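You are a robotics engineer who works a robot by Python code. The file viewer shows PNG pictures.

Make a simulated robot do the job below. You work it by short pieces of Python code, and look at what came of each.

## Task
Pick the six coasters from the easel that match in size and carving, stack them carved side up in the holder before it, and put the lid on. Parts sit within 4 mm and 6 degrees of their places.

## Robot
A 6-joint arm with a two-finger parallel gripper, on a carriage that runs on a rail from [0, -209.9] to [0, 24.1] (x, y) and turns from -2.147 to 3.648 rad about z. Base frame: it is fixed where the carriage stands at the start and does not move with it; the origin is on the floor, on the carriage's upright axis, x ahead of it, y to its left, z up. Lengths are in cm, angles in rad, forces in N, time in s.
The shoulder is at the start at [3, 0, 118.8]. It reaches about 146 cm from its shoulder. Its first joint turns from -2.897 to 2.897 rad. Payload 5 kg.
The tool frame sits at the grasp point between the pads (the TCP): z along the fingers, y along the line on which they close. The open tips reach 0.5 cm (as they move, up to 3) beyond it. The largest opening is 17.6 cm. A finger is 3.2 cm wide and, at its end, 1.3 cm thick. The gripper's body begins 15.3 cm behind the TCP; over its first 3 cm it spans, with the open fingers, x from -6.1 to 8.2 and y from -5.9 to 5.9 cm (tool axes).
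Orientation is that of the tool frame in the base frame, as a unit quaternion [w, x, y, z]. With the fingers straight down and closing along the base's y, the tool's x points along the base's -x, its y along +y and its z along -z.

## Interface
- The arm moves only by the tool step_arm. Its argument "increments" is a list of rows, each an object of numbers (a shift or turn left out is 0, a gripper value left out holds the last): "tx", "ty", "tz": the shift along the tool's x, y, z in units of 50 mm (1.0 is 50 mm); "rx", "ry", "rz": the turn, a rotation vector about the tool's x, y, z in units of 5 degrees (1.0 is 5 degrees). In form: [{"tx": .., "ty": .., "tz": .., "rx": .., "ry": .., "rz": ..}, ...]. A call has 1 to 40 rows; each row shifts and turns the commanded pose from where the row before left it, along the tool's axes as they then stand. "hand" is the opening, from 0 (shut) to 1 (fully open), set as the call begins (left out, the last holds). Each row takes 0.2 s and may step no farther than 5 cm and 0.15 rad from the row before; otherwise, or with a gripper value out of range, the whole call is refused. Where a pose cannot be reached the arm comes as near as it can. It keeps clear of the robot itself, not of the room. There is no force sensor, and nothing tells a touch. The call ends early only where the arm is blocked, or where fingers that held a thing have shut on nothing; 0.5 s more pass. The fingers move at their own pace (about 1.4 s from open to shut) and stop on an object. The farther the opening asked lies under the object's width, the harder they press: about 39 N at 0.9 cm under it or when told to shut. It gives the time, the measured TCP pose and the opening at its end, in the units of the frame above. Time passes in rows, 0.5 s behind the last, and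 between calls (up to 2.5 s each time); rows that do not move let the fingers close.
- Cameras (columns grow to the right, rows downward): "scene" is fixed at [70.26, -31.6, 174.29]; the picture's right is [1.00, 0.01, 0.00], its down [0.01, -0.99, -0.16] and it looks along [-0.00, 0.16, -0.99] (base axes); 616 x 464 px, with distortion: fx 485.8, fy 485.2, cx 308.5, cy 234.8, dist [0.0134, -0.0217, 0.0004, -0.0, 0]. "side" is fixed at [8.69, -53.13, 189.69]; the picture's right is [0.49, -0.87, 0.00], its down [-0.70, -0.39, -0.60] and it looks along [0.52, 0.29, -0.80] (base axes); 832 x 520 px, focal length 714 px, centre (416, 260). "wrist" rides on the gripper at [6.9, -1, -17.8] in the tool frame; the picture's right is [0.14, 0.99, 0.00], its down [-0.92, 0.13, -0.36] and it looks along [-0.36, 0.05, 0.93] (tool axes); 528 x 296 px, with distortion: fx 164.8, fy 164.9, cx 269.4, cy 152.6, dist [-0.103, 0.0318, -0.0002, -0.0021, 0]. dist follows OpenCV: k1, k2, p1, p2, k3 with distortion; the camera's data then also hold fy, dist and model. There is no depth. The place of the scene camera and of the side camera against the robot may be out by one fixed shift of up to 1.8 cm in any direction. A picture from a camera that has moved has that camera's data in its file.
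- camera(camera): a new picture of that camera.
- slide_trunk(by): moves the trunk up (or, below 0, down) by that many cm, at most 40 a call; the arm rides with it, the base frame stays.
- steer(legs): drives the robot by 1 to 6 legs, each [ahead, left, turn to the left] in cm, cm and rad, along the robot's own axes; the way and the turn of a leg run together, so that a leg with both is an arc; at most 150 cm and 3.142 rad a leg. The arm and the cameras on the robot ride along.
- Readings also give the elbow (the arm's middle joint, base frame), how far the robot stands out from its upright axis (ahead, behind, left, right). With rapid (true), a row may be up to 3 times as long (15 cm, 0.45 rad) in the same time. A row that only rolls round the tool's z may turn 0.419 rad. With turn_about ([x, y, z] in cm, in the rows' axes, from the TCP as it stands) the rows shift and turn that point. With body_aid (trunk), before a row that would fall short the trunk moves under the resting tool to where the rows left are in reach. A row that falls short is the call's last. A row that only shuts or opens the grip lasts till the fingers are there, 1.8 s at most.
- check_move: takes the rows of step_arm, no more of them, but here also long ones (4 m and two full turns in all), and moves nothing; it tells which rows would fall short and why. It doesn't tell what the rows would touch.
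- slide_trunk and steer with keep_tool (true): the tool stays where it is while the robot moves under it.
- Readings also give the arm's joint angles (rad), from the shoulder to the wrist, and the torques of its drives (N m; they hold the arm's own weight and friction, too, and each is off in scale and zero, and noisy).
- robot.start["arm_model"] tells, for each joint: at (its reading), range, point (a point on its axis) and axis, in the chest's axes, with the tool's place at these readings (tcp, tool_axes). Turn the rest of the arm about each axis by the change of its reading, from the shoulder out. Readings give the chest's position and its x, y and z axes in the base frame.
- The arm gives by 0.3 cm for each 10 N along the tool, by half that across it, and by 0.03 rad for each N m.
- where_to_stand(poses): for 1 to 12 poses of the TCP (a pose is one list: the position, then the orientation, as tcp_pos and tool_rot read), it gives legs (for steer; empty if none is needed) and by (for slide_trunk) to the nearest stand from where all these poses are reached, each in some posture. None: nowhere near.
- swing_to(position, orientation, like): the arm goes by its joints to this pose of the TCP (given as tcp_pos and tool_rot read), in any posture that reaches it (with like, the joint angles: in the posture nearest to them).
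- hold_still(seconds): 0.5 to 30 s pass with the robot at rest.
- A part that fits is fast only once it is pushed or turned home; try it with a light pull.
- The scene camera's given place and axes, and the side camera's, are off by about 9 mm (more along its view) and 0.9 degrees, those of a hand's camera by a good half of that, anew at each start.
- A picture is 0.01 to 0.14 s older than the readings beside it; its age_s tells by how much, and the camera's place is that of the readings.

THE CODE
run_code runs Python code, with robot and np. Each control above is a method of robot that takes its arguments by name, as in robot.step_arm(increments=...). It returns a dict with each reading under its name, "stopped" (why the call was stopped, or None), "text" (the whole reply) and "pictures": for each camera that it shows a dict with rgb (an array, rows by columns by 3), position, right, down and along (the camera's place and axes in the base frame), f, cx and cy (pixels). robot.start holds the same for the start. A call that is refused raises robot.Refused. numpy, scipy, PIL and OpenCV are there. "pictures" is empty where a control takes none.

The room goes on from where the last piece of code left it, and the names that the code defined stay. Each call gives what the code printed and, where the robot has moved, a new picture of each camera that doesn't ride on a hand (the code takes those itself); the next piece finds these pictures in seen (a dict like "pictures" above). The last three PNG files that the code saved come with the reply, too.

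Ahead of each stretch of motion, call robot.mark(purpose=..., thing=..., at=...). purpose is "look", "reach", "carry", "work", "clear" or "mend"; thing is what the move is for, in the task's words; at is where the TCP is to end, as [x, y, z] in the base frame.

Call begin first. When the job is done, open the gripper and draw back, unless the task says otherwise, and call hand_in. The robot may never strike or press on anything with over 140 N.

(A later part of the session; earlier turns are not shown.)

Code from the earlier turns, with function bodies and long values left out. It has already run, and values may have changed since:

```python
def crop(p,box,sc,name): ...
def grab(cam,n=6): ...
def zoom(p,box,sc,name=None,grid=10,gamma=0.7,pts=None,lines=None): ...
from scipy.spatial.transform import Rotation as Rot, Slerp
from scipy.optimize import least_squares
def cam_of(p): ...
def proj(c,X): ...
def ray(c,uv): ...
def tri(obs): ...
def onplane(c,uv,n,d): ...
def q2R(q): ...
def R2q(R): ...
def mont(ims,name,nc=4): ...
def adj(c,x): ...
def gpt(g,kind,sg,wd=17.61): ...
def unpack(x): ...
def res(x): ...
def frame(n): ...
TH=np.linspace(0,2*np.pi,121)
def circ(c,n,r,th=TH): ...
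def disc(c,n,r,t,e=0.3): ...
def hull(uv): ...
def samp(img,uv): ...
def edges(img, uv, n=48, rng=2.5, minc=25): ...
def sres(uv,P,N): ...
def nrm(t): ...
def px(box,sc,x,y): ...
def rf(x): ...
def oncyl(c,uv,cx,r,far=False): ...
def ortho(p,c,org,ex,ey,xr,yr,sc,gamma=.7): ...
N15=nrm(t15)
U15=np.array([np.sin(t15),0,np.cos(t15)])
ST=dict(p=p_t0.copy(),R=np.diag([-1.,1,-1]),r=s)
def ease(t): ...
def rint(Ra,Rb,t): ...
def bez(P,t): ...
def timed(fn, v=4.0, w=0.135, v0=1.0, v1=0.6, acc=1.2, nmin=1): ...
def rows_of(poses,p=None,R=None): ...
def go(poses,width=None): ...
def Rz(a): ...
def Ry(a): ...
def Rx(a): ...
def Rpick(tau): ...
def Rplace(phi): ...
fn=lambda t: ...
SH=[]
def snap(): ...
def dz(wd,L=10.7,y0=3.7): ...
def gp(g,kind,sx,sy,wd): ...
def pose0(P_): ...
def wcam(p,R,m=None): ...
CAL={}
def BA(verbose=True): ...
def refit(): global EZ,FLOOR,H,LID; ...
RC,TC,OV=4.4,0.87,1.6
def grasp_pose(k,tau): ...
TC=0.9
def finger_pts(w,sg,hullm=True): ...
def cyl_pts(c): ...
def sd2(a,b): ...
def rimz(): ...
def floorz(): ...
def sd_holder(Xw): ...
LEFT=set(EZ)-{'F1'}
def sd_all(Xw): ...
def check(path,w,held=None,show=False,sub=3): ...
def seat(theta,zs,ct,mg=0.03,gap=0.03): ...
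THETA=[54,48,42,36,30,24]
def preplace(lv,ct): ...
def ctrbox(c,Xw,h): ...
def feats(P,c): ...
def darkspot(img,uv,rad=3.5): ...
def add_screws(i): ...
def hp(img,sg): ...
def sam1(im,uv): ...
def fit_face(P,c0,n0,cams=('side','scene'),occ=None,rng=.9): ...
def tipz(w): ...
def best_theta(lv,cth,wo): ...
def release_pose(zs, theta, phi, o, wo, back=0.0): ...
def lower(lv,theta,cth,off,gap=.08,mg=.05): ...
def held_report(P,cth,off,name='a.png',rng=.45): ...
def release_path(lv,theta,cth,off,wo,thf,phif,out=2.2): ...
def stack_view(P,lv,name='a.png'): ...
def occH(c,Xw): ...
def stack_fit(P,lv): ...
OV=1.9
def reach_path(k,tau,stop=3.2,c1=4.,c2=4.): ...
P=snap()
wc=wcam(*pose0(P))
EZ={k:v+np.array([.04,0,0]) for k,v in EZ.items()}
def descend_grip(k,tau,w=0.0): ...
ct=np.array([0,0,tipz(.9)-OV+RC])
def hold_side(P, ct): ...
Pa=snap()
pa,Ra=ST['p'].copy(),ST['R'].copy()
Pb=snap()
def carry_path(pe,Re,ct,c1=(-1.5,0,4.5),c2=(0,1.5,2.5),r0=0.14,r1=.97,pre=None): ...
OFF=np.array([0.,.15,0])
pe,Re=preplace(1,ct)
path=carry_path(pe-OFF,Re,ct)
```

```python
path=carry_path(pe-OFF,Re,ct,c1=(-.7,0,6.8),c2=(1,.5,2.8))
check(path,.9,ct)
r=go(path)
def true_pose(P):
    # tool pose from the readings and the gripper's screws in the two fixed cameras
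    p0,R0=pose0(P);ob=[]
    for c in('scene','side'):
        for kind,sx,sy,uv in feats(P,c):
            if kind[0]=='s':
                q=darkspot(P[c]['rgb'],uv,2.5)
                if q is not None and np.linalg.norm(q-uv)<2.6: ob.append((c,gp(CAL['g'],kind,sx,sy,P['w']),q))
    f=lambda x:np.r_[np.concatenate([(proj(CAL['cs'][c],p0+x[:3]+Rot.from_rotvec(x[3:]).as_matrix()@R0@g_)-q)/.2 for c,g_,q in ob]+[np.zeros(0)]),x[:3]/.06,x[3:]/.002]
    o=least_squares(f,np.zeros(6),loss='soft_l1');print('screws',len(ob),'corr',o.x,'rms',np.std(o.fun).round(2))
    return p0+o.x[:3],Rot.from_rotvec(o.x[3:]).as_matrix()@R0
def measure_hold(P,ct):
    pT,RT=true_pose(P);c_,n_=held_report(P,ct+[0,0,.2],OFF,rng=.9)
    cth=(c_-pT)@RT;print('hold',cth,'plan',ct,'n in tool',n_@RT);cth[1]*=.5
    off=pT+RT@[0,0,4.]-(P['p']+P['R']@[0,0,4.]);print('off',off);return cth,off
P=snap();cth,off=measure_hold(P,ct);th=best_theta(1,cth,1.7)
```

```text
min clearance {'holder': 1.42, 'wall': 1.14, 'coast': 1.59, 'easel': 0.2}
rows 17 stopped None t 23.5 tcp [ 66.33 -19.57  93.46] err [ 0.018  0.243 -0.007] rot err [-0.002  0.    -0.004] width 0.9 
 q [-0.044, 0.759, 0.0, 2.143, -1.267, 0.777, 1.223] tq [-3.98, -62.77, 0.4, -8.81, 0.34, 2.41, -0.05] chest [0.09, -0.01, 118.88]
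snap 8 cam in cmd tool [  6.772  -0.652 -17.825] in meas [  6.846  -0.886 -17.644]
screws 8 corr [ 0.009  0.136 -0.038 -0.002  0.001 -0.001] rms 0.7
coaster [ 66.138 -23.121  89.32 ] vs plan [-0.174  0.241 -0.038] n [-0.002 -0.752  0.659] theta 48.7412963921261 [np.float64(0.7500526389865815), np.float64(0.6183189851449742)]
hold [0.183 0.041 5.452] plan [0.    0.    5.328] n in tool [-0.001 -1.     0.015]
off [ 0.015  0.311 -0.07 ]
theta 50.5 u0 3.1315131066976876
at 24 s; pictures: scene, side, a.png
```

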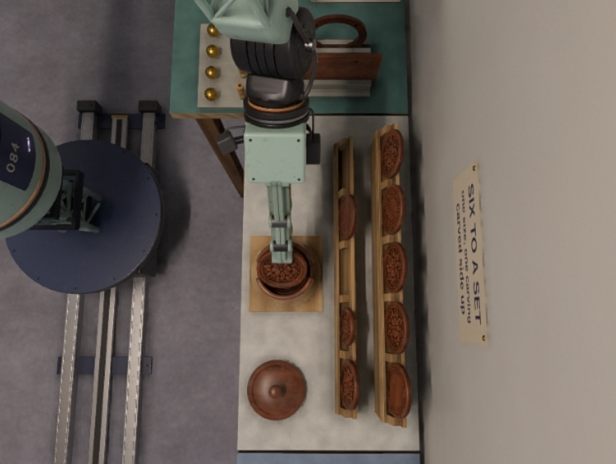

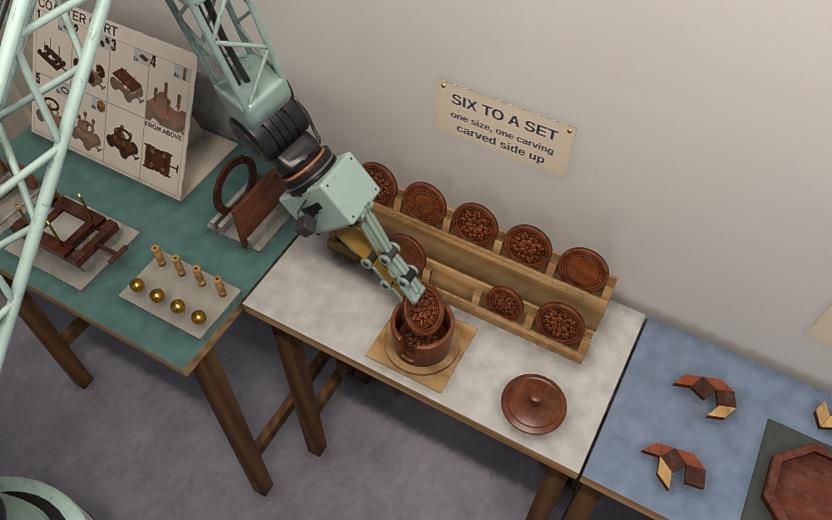

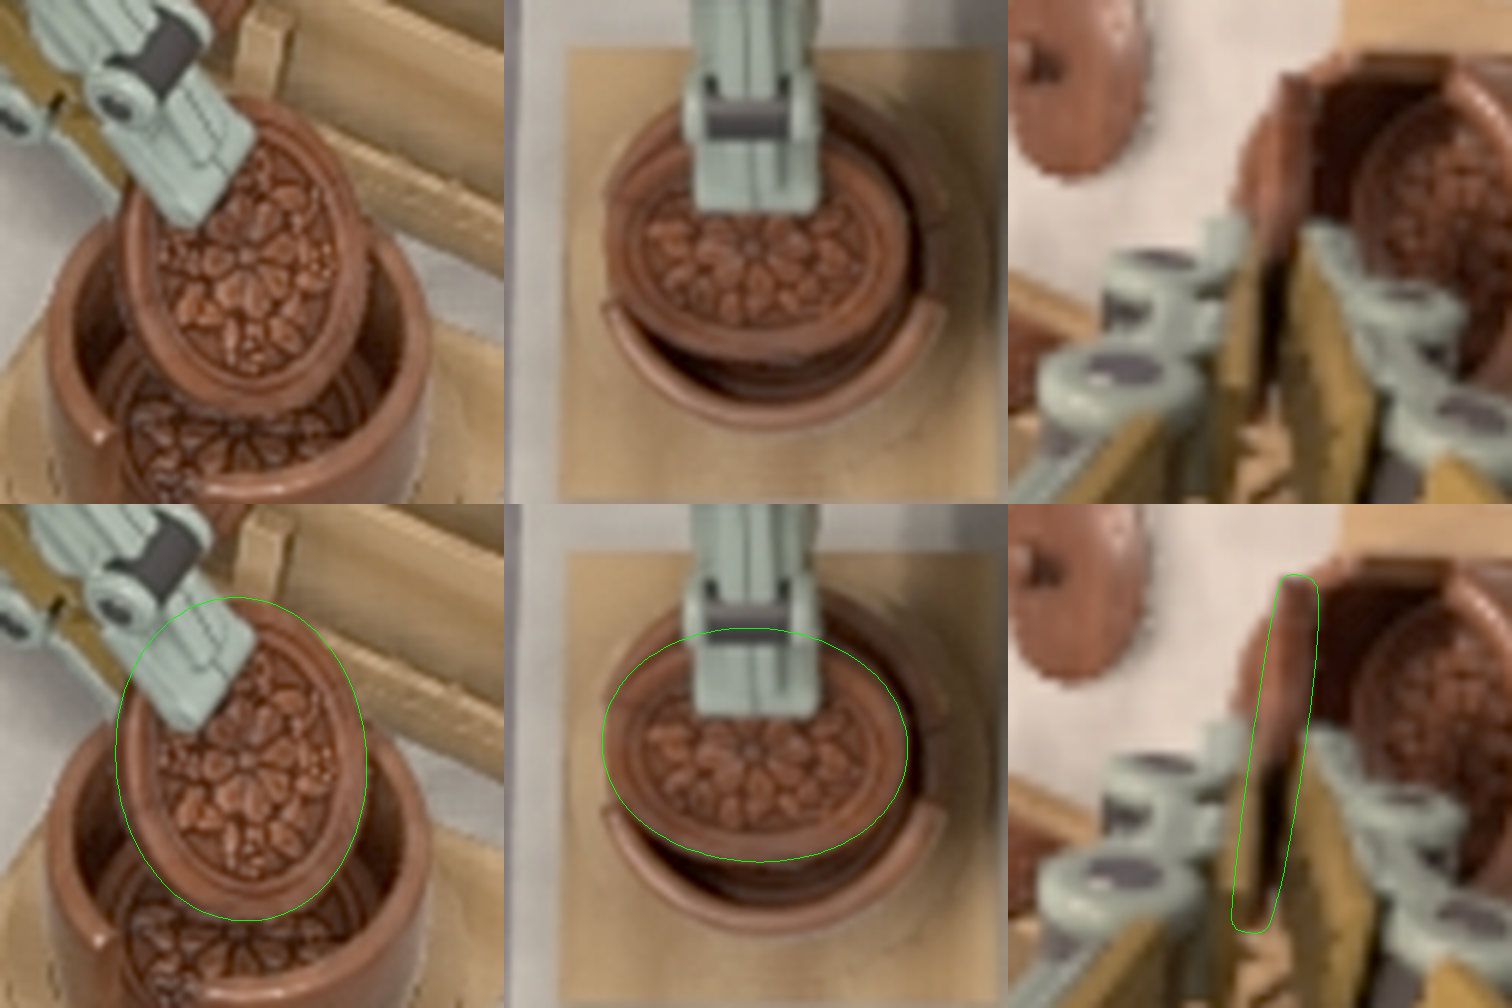

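```python
def off_of(P):
    pT,RT=true_pose(P);return pT+RT@[0,0,4.]-(P['p']+P['R']@[0,0,4.])
OFFS=[off_of(SH[i]) for i in (2,3,4,8)];print(np.array(OFFS))
OFF=np.mean(OFFS,0);off=OFF.copy();th=50
path=lower(1,th,cth,off)
check([(p+off,R) for p,R in path],.9,cth)
r=go(path)
P=snap();c_,n_=held_report(P,cth,off);OFFS.append(off_of(P));print(OFFS[-1])
```

```text
screws 8 corr [-0.012  0.098  0.024 -0.001 -0.001  0.001] rms 0.51
screws 8 corr [ 0.041 -0.002 -0.023  0.     0.    -0.001] rms 0.32
screws 8 corr [ 0.064  0.08   0.078 -0.001  0.001 -0.001] rms 0.55
screws 8 corr [ 0.009  0.136 -0.038 -0.002  0.001 -0.001] rms 0.7
[[-0.032  0.176  0.005]
 [ 0.059  0.097 -0.11 ]
 [ 0.094  0.113  0.118]
 [ 0.015  0.311 -0.07 ]]
min clearance {'holder': 0.05, 'wall': 20.0, 'coast': 7.92, 'easel': 5.03}
rows 5 stopped None t 25.0 tcp [ 66.47 -20.37  87.94] err [ 0.008 -0.086  0.096] rot err [ 0.    -0.001  0.004] width 0.9 
 q [-0.017, 0.836, 0.0, 2.138, -1.36, 0.717, 1.314] tq [-3.14, -64.28, 0.09, -7.38, 0.47, 2.31, -0.08] chest [0.09, 0.0, 118.88]
snap 9 cam in cmd tool [  6.812  -0.996 -17.762] in meas [  6.765  -0.843 -17.765]
coaster [ 66.422 -23.697  83.662] vs plan [ 0.11  -0.099  0.022] n [ 0.    -0.777  0.629] theta 51.017678404930294 [np.float64(0.7045576288850348), np.float64(0.6617057097559311)]
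screws 8 corr [ 0.069  0.096 -0.085 -0.002  0.001 -0.001] rms 0.7
[ 0.104  0.076 -0.02 ]
at 25 s; pictures: scene, side, a.png
```

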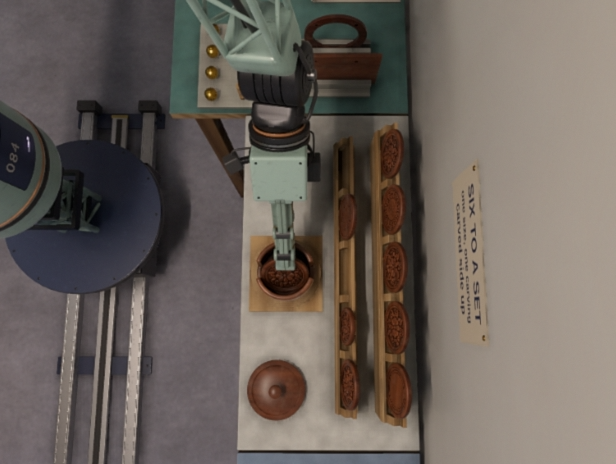

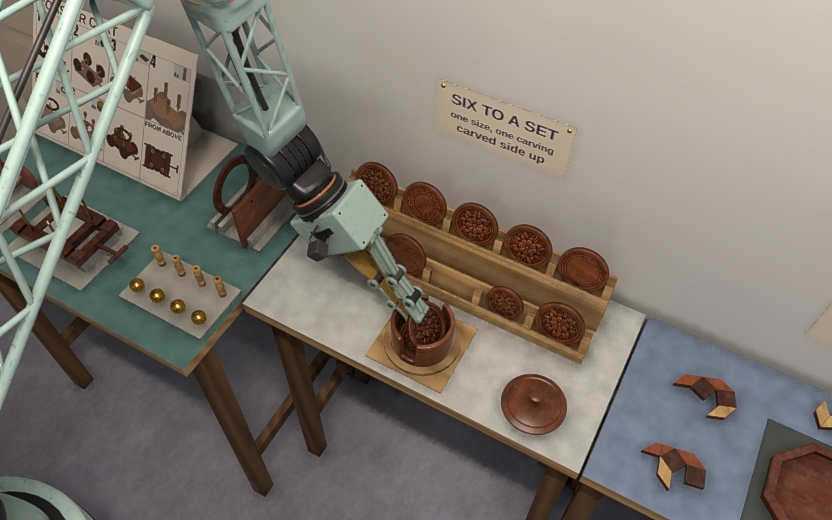

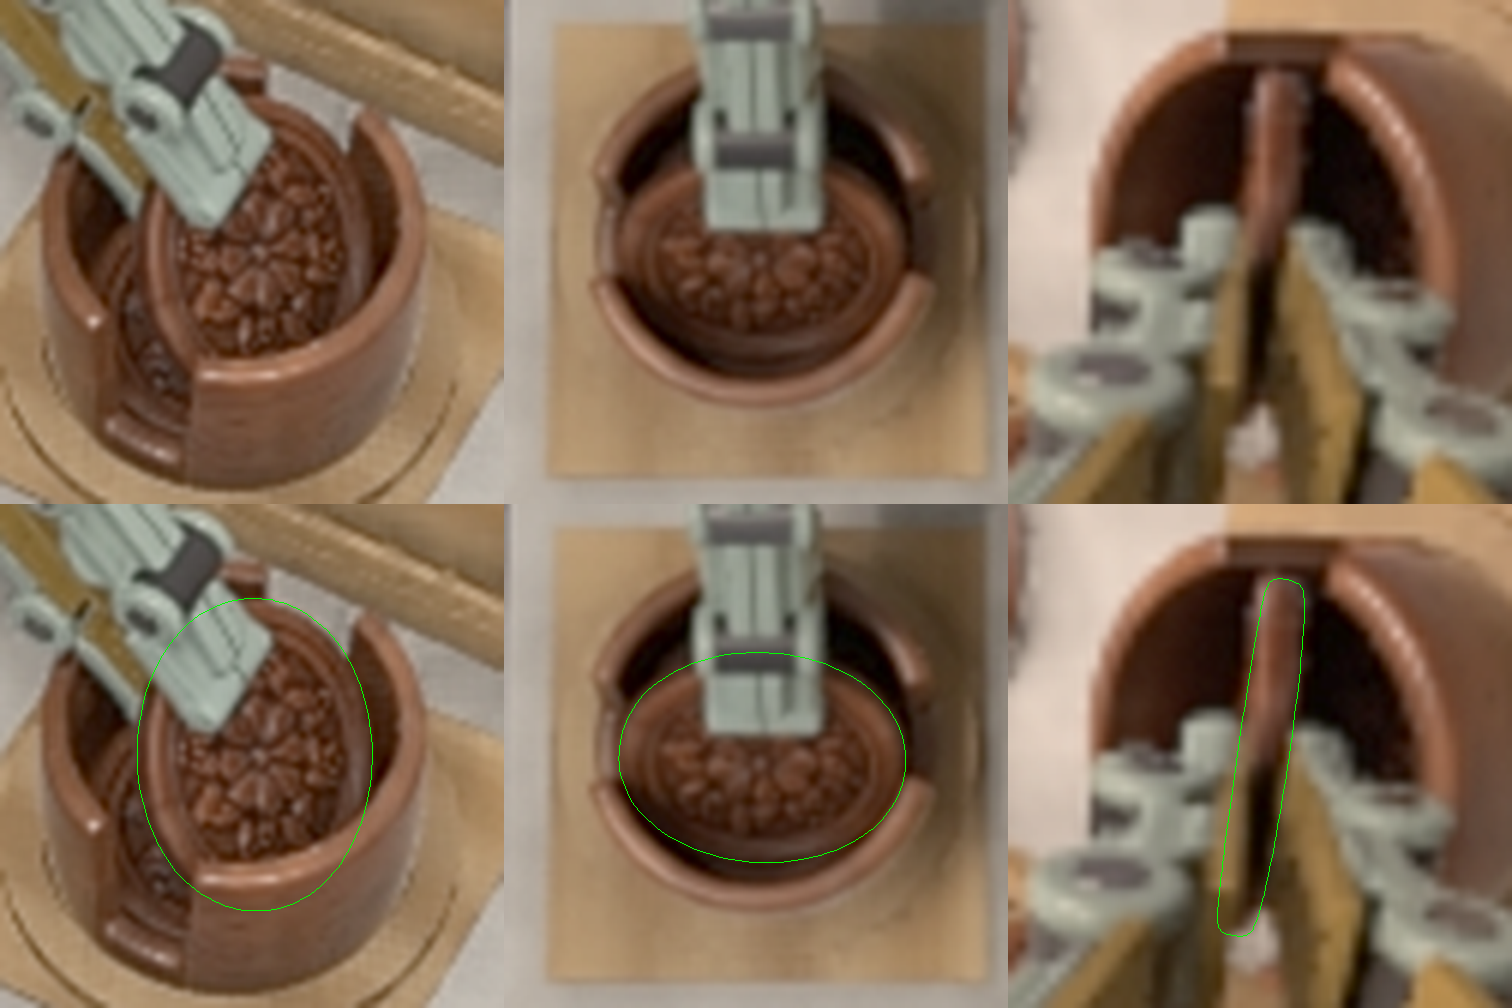

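```python
OFF=np.array([.09,.1,-.02]);off=OFF.copy()
def final_theta(lv,phi,wo):
    zs=floorz()+TC*lv
    for theta in np.arange(THETA[lv]-14,THETA[lv]+3,.5):
        p,R,u0=release_pose(zs,theta,phi,.6,wo,back=.03)
        if sd_holder(p+finger_pts(wo,1)@R.T).min()>0.12: break
    print('final theta',theta);return theta
path=release_path(1,th,cth,off,1.7,final_theta(1,60,1.7),60)
check([(p+off,R) for p,R in path],1.7)
robot.mark(purpose='clear',thing='second coaster in the holder',at=list(map(float,path[-1][0])))
r=go(path,1.7)
P=snap();stack_view(P,1);stack_fit(P,1)
```

```text
final theta 43.5
min clearance {'holder': 0.06, 'wall': 19.95, 'coast': 9.59, 'easel': 7.92}
rows 6 stopped None t 26.9 tcp [ 66.54 -18.57  90.36] err [0.078 0.076 0.083] rot err [-0.     0.001  0.004] width 1.68 
 q [0.03, 0.744, 0.0, 2.143, -1.187, 0.569, 1.084] tq [-3.62, -62.68, 1.43, -9.19, 0.04, 1.78, 0.16] chest [0.11, 0.0, 118.88]
snap 10 cam in cmd tool [  6.792  -0.82  -17.832] in meas [  6.855  -0.823 -17.729]
level 1 centre [ 66.387 -22.936  80.347] vs ideal [ 0.074  0.032 -0.003] tilt 0.2 [0.75 0.68]
at 27 s; pictures: scene, side, a.png
```

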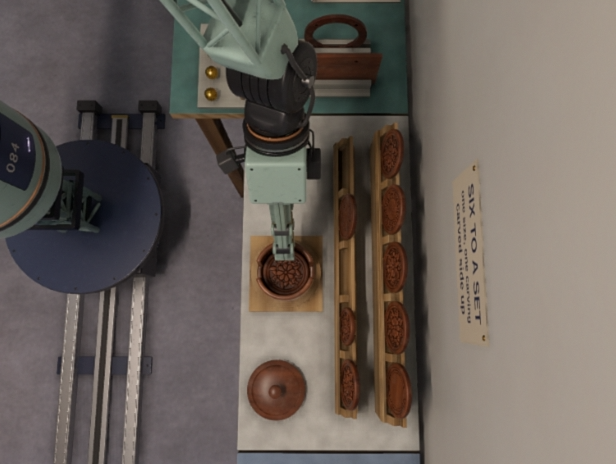

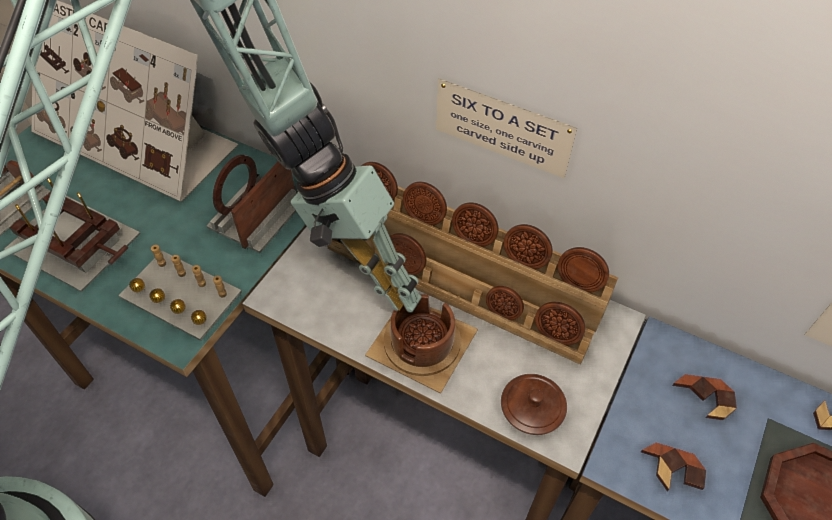

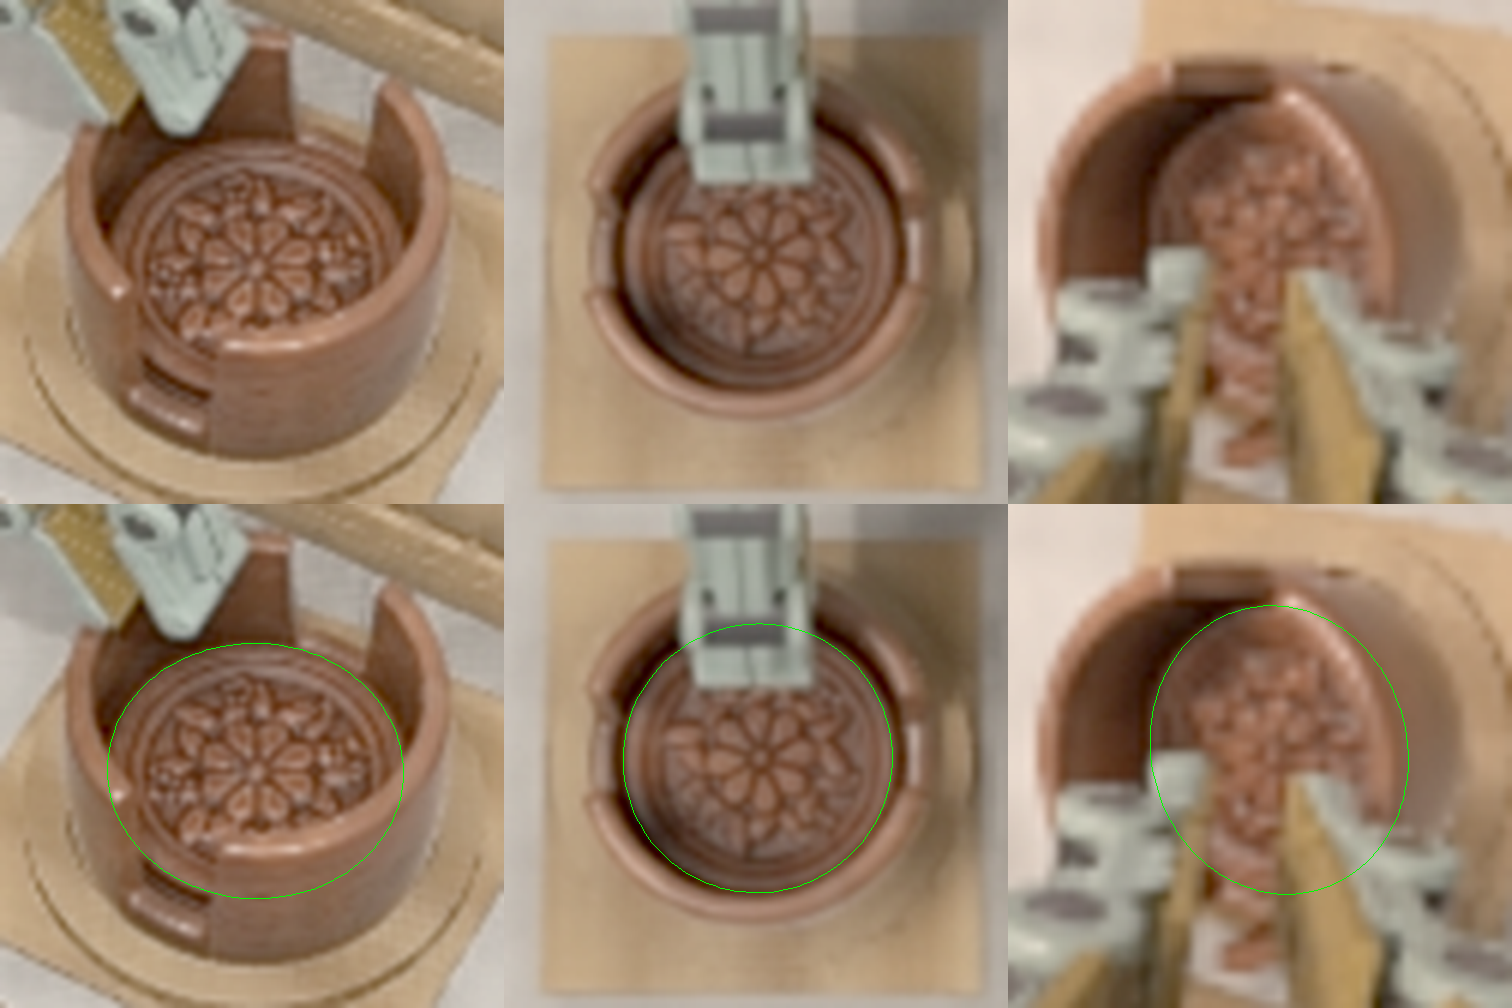

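```python
def wrist_axis(p,R):
    W=p-33.3*R[:,2];S=np.array([3,0,118.8]);d=W-S;L1=np.linalg.norm([39.18,1.3,51.99]);L2=np.linalg.norm([40.22,1.33,-24.76]);D=np.linalg.norm(d)
    h=np.r_[d[:2],0]/np.linalg.norm(d[:2]);el=np.arcsin(d[2]/D)-np.arccos((L2*L2+D*D-L1*L1)/(2*L2*D))-(np.arcsin(.6028)-np.arcsin(24.76/L2))
    f=h*np.cos(el)+np.array([0,0,np.sin(el)]);a=np.cross(f,R[:,2]);return W,a/np.linalg.norm(a)
def wrist_pts(p,R,r=4.7,hl=5.6,e=.8):
    W,a=wrist_axis(p,R);u=R[:,2];v=np.cross(a,u)
    return np.array([W+sg*a*(hl-e+e*np.sin(b))+(r-e+e*np.cos(b))*(np.cos(t)*u+np.sin(t)*v) for sg in(1,-1) for b in(0,.5,1,1.57) for t in TH[::3]])
ims=[]
for i in(7,8):
    Q=SH[i];p,R=pose0(Q);W=wrist_pts(p,R);print(W[:,0].max(),wrist_axis(p,R))
    for c in('scene','side'): ims.append(zoom(Q[c],ctrbox(CAL['cs'][c],W.mean(0),80),4,grid=0,gamma=.5,lines=[hull(proj(CAL['cs'][c],W))]))
mont(ims,'a.png',2)
for tau in(8,9,10,11):
    p,R=grasp_pose('F5',tau);print(tau,wrist_pts(p-3*R[:,2],R)[:,0].max())
```

```text
91.85670786194729 (array([ 86.251, -23.001, 123.036]), array([ 0.213,  0.976, -0.045]))
73.05125966601808 (array([ 66.43 ,   2.662, 118.166]), array([-0.94 ,  0.255, -0.226]))
8 89.64524227387143
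9 90.41433603487681
10 91.18064810217675
11 91.9439219457852
at 27 s; pictures: a.png
```

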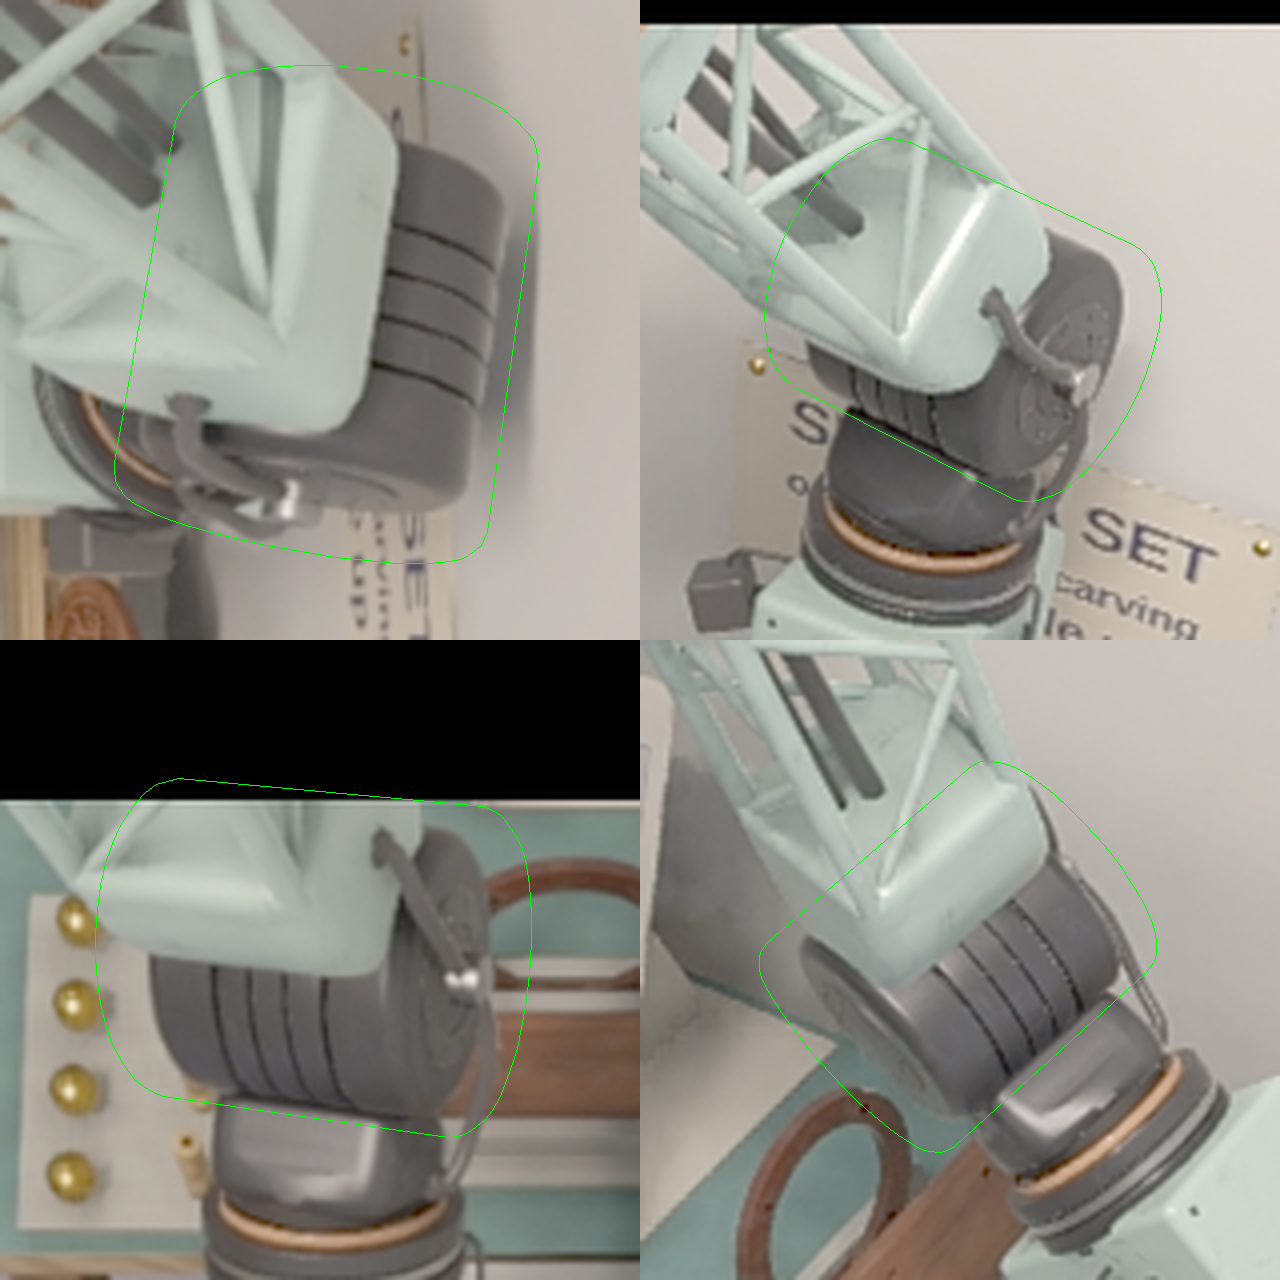

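```python
OV=1.7;ct=np.array([0,0,tipz(.9)-OV+RC])
def grasp_pose(k,tau,lean=13.):
    R=Rpick(tau);l=np.radians(lean);g_=EZ[k]-RC*U15+(2*RC-OV/2)*np.array([np.sin(l),0,np.cos(l)])
    return g_-R[:,2]*(tipz(.9)-OV/2),R
def reach_full(k,tau,lean=13.,stop=2.8,c1=3.,c2=3.,ax=None):
    pg,Rg=grasp_pose(k,tau,lean);pa,Ra=ST['p'].copy(),ST['R'].copy();tp=np.array([0,0,2.85]);a=pa+Ra@tp;up=-Rg[:,2];e=pg+Rg@tp+up*stop
    def fn(t):
        if t>.85: return pg+up*stop*(1-t)/.15,Rg
        t/=.85;R=rint(Ra,Rg,np.clip(t/(ax or .92),0,1));return bez([a,a-Ra[:,2]*c1,e+up*c2+[-1.,0,0],e],t)-R@tp,R
    return timed(fn,v1=.4)
def lift_rows():
    return [(ST['p']+U15*d,ST['R'].copy()) for d in (.25,.7,1.4,2.3)]
path=reach_full('F5',10.5)
check(path,3.0);print(max(wrist_pts(p,R,4.2,4.3)[:,0].max() for p,R in path))
robot.mark(purpose='reach',thing='third matching coaster (front row, right)',at=list(map(float,path[-1][0])))
r=go(path,3.0)
assert not r['stopped']
r=go([path[-1]],0.0);LEFT.discard('F5')
Pa=snap();hold_side(Pa,ct)
THETA[2]=44
pe,Re=preplace(2,ct)
path=carry_path(pe-OFF,Re,ct,c1=(-.5,0,5.5),c2=(.5,-3,3),pre=lift_rows())
check(path,.9,ct,True)
mont([zoom(Pa['wrist'],(240,100,310,180),7,gamma=.5),zoom(Pa['side'],(525,275,605,355),7)],'a.png',2)
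```

```text
min clearance {'holder': 1.33, 'wall': 1.56, 'coast': 0.71, 'easel': 0.51}
90.75240996185356
rows 17 stopped None t 30.7 tcp [ 79.09 -43.47  89.  ] err [ 0.064 -0.085 -0.196] rot err [0.    0.004 0.003] width 2.97 
 q [0.485, 0.974, 0.0, 1.374, -0.108, 0.96, 1.154] tq [-4.02, -80.09, 1.16, -17.69, 0.57, 0.63, 0.15] chest [0.09, -0.01, 118.88]
rows 1 stopped None t 31.4 tcp [ 79.1  -43.46  89.15] err [ 0.074 -0.075 -0.046] rot err [-0.001  0.005  0.   ] width 0.88 
 q [0.485, 0.974, 0.0, 1.374, -0.108, 0.965, 1.155] tq [-5.14, -78.13, 0.72, -19.04, 0.64, 0.09, 0.11] chest [0.08, 0.0, 118.88]
snap 11 cam in cmd tool [  7.015  -0.81  -17.561] in meas [  7.065  -0.982 -17.597]
hold [ 0.014 -0.     5.681] plan [0.    0.    5.528] [0.76] n in tool [-0.002 -0.999 -0.043]
[ 79.091 -43.385  89.437] {'holder': 14.12, 'wall': 1.84, 'coast': 1.4, 'easel': -0.33}
[ 79.207 -43.385  89.872] {'holder': 14.16, 'wall': 1.72, 'coast': 1.41, 'easel': -0.33}
[ 79.389 -43.385  90.548] {'holder': 14.24, 'wall': 1.54, 'coast': 1.44, 'easel': -0.33}
[ 79.622 -43.385  91.417] {'holder': 14.36, 'wall': 1.3, 'coast': 1.54, 'easel': -0.33}
[ 79.119 -43.002  92.796] {'holder': 14.01, 'wall': 1.74, 'coast': 1.62, 'easel': -0.13}
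[ 78.163 -41.639  94.069] {'holder': 12.56, 'wall': 2.99, 'coast': 1.26, 'easel': 0.67}
[ 77.232 -39.859  94.858] {'holder': 10.81, 'wall': 3.81, 'coast': 1.62, 'easel': 1.58}
[ 76.301 -38.013  95.363] {'holder': 9.17, 'wall': 4.14, 'coast': 2.8, 'easel': 2.54}
[ 75.375 -36.172  95.685] {'holder': 7.69, 'wall': 4.44, 'coast': 3.76, 'easel': 3.5}
[ 74.437 -34.334  95.876] {'holder': 6.27, 'wall': 4.92, 'coast': 4.32, 'easel': 4.35}
[ 73.478 -32.499  95.963] {'holder': 5.08, 'wall': 5.76, 'coast': 4.58, 'easel': 5.15}
[ 72.494 -30.672  95.957] {'holder': 4.14, 'wall': 6.97, 'coast': 4.76, 'easel': 5.92}
[ 71.485 -28.855  95.866] {'holder': 3.43, 'wall': 8.39, 'coast': 5.08, 'easel': 6.86}
[ 70.452 -27.055  95.69 ] {'holder': 2.87, 'wall': 10.05, 'coast': 5.55, 'easel': 7.52}
[ 69.435 -25.295  95.423] {'holder': 2.42, 'wall': 12.04, 'coast': 6.12, 'easel': 7.99}
[ 68.521 -23.683  95.081] {'holder': 2.06, 'wall': 14.11, 'coast': 6.75, 'easel': 7.99}
[ 67.749 -22.335  94.706] {'holder': 1.82, 'wall': 16.05, 'coast': 7.39, 'easel': 8.06}
[ 67.133 -21.244  94.316] {'holder': 1.66, 'wall': 17.4, 'coast': 8.0, 'easel': 8.22}
[ 66.678 -20.401  93.93 ] {'holder': 1.54, 'wall': 18.57, 'coast': 8.51, 'easel': 8.38}
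[ 66.381 -19.8    93.574] {'holder': 1.53, 'wall': 19.49, 'coast': 8.91, 'easel': 8.55}
[ 66.222 -19.301  93.177] {'holder': 1.59, 'wall': 20.08, 'coast': 9.15, 'easel': 8.39}
min clearance {'holder': 1.53, 'wall': 1.3, 'coast': 1.26, 'easel': -0.33}
at 31 s; pictures: scene, side, a.png
```

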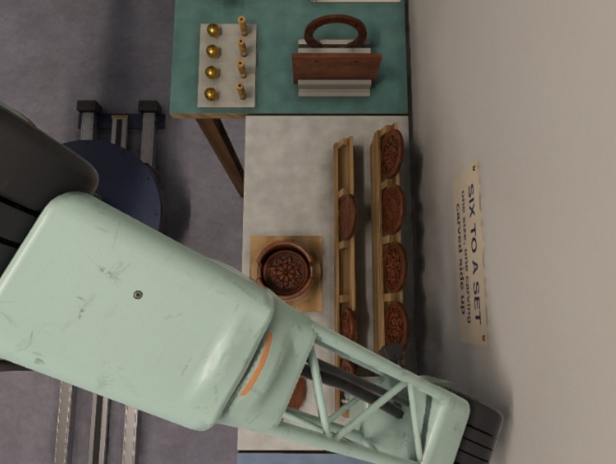

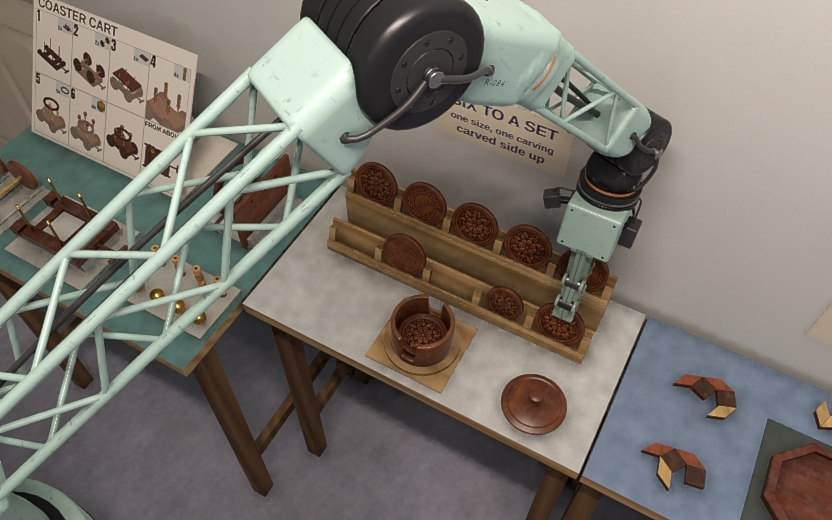

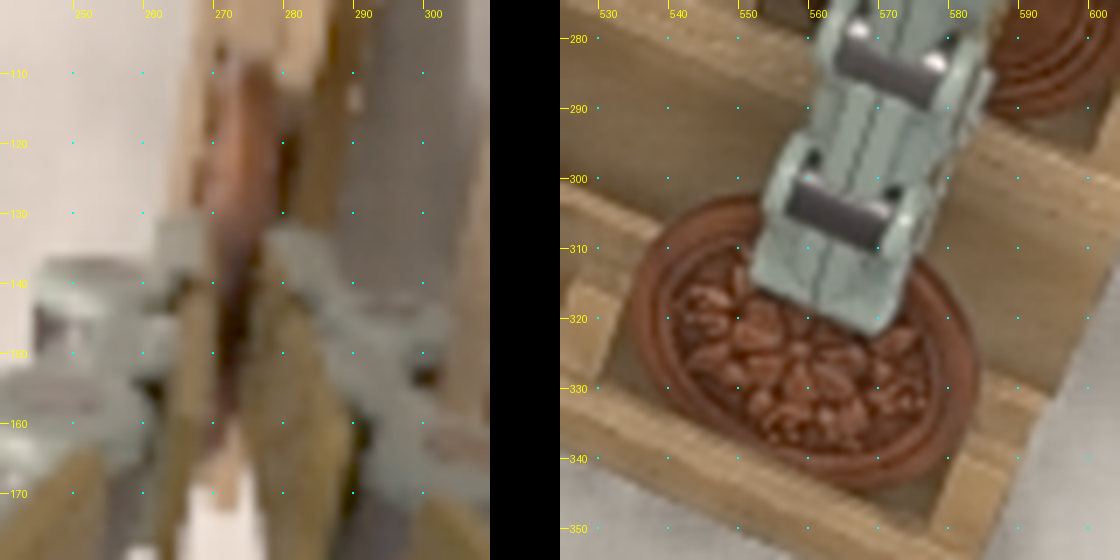

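```python
robot.mark(purpose='carry',thing='third coaster, into the holder',at=list(map(float,seat(THETA[2],floorz()+2*TC,ct)[0])))
r=go(path)
P=snap();cth,off=measure_hold(P,ct);th=best_theta(2,cth,1.7)
```

```text
rows 21 stopped None t 36.0 tcp [ 66.28 -19.05  93.16] err [ 0.058  0.251 -0.017] rot err [-0.001  0.003 -0.003] width 0.88 
 q [-0.075, 0.791, 0.0, 2.138, -1.292, 0.843, 1.278] tq [-3.38, -62.64, 1.52, -9.31, -0.08, 2.71, 0.13] chest [0.09, 0.01, 118.88]
snap 12 cam in cmd tool [  6.712  -0.658 -17.806] in meas [  6.848  -0.863 -17.606]
screws 8 corr [ 0.056  0.018 -0.006 -0.     0.    -0.   ] rms 0.57
coaster [ 66.189 -23.163  89.272] vs plan [-0.123  0.159  0.094] n [-0.006 -0.71   0.704] theta 45.264138060857796 [np.float64(0.7378550019312621), np.float64(0.6868526694338456)]
hold [ 0.115 -0.042  5.589] plan [0.    0.    5.528] n in tool [ 0.006 -1.     0.023]
off [ 0.089  0.189 -0.055]
theta 44.0 u0 3.4624988547835165
at 36 s; pictures: scene, side, a.png
```

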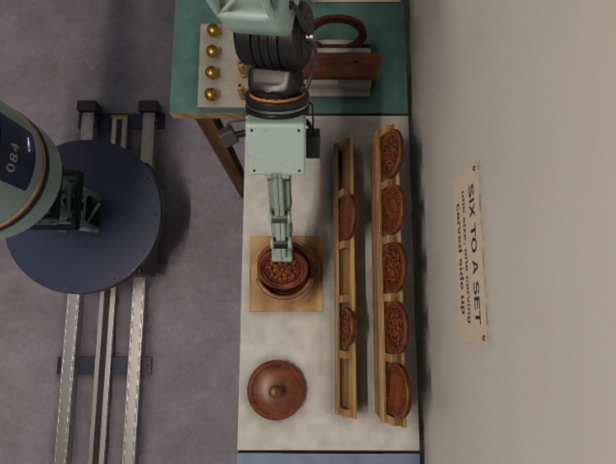

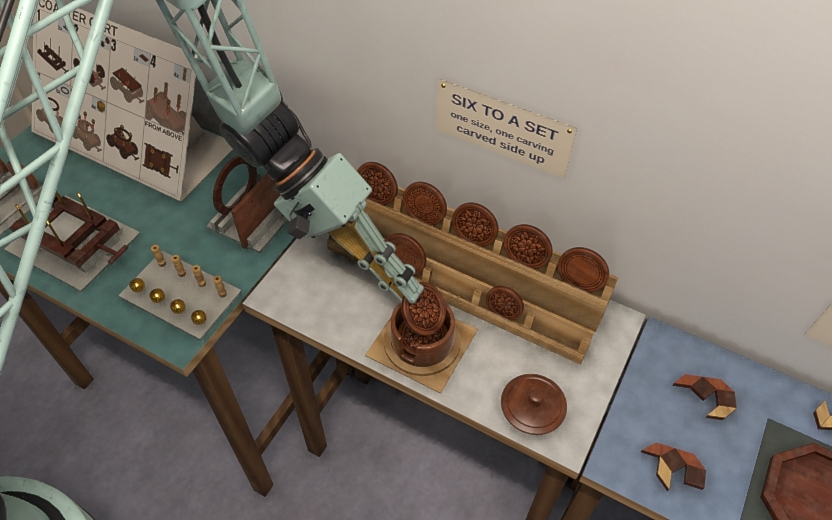

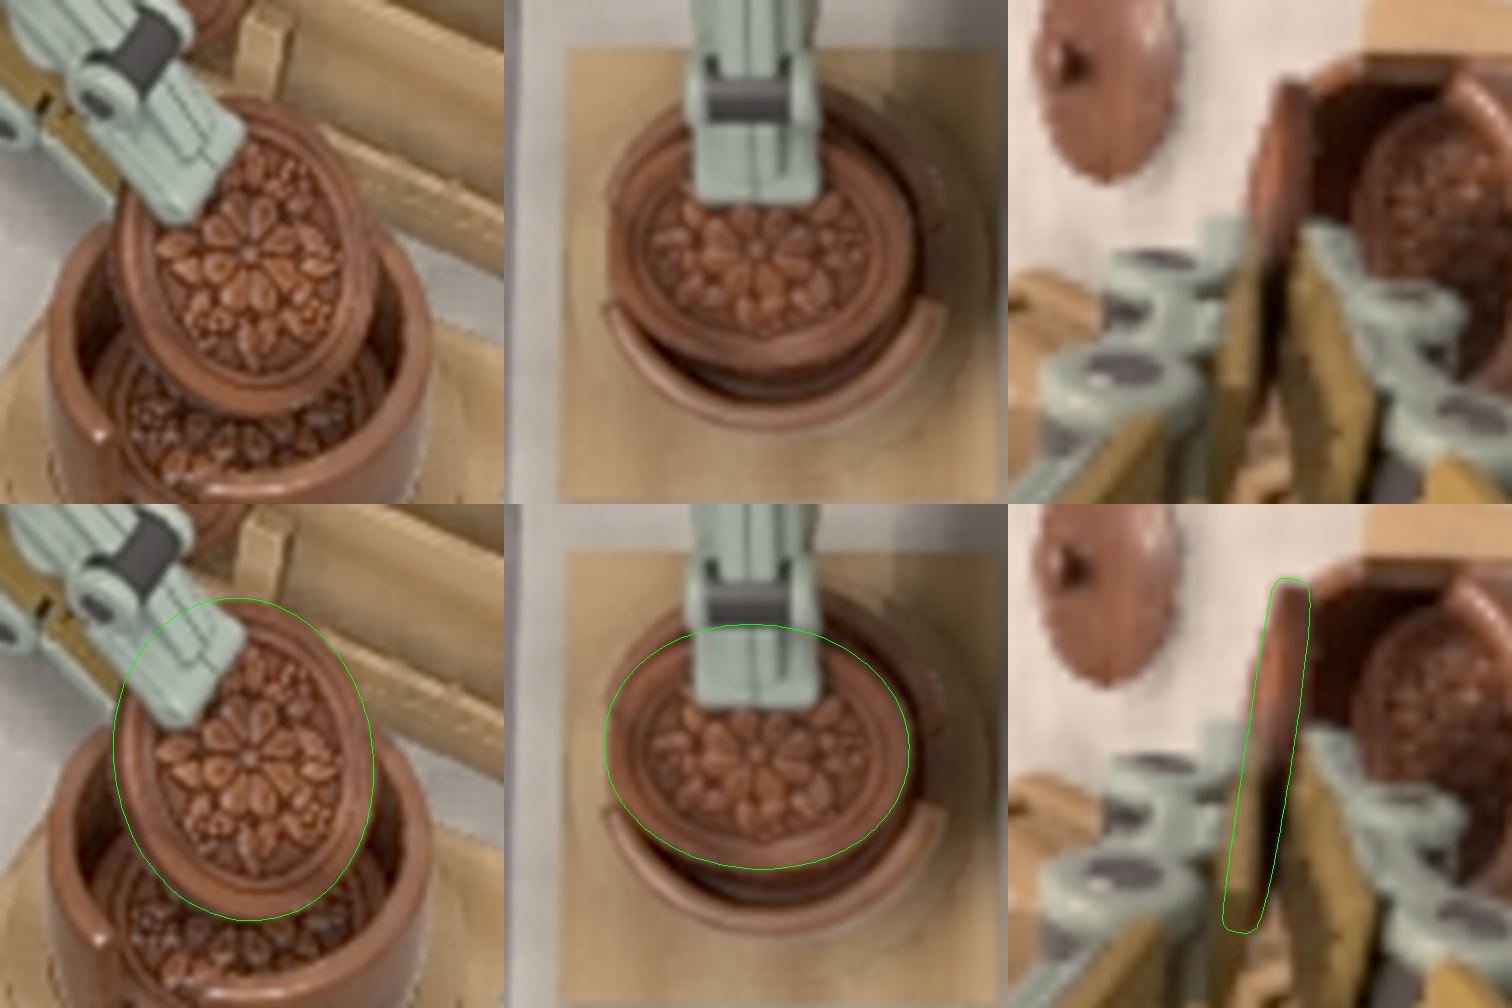

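```python
ORD=['first','second','third','fourth','fifth','sixth']
def put(lv,th,cth,wo,phif):
    path=lower(lv,th,cth,OFF)
    check([(p+OFF,R) for p,R in path],.9,cth)
    r=go(path);assert not r['stopped']
    P=snap();c_,n_=held_report(P,cth,OFF,'b.png')
    assert np.linalg.norm(c_-(P['p']+OFF+P['R']@cth))<.3
    path=release_path(lv,th,cth,OFF,wo,final_theta(lv,phif,wo),phif)
    check([(p+OFF,R) for p,R in path],wo)
    robot.mark(purpose='clear',thing=ORD[lv]+' coaster in the holder',at=list(map(float,path[-1][0])))
    r=go(path,wo)
    P=snap();stack_view(P,lv);stack_fit(P,lv)
put(2,43.5,cth,1.7,57)
```

```text
min clearance {'holder': 0.05, 'wall': 20.07, 'coast': 7.94, 'easel': 5.26}
rows 5 stopped None t 37.4 tcp [ 66.36 -19.35  88.15] err [0.022 0.21  0.063] rot err [0.002 0.004 0.   ] width 0.88 
 q [-0.073, 0.874, 0.0, 2.131, -1.367, 0.831, 1.379] tq [-3.42, -63.47, 1.75, -6.85, 0.39, 2.63, 0.06] chest [0.07, 0.0, 118.88]
snap 13 cam in cmd tool [  6.808  -0.928 -17.781] in meas [  6.884  -0.976 -17.568]
coaster [ 66.28  -23.438  84.22 ] vs plan [-0.032  0.09  -0.016] n [ 0.002 -0.713  0.701] theta 45.47608660548769 [np.float64(0.722572112091697), np.float64(0.7230537172317558)]
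final theta 38.0
min clearance {'holder': 0.02, 'wall': 20.07, 'coast': 9.68, 'easel': 8.16}
rows 7 stopped None t 39.5 tcp [ 66.5  -18.11  90.44] err [ 0.162  0.    -0.013] rot err [ 0.    -0.003  0.005] width 1.66 
 q [0.0, 0.754, 0.0, 2.147, -1.225, 0.618, 1.15] tq [-4.33, -60.59, 1.05, -9.26, 0.16, 1.98, 0.0] chest [0.09, -0.01, 118.88]
snap 14 cam in cmd tool [  6.838  -0.792 -17.654] in meas [  6.914  -0.779 -17.699]
level 2 centre [ 66.482 -23.018  81.228] vs ideal [ 0.17  -0.049 -0.022] tilt 0.9 [0.8  0.67]
at 39 s; pictures: scene, side, b.png, a.png
```

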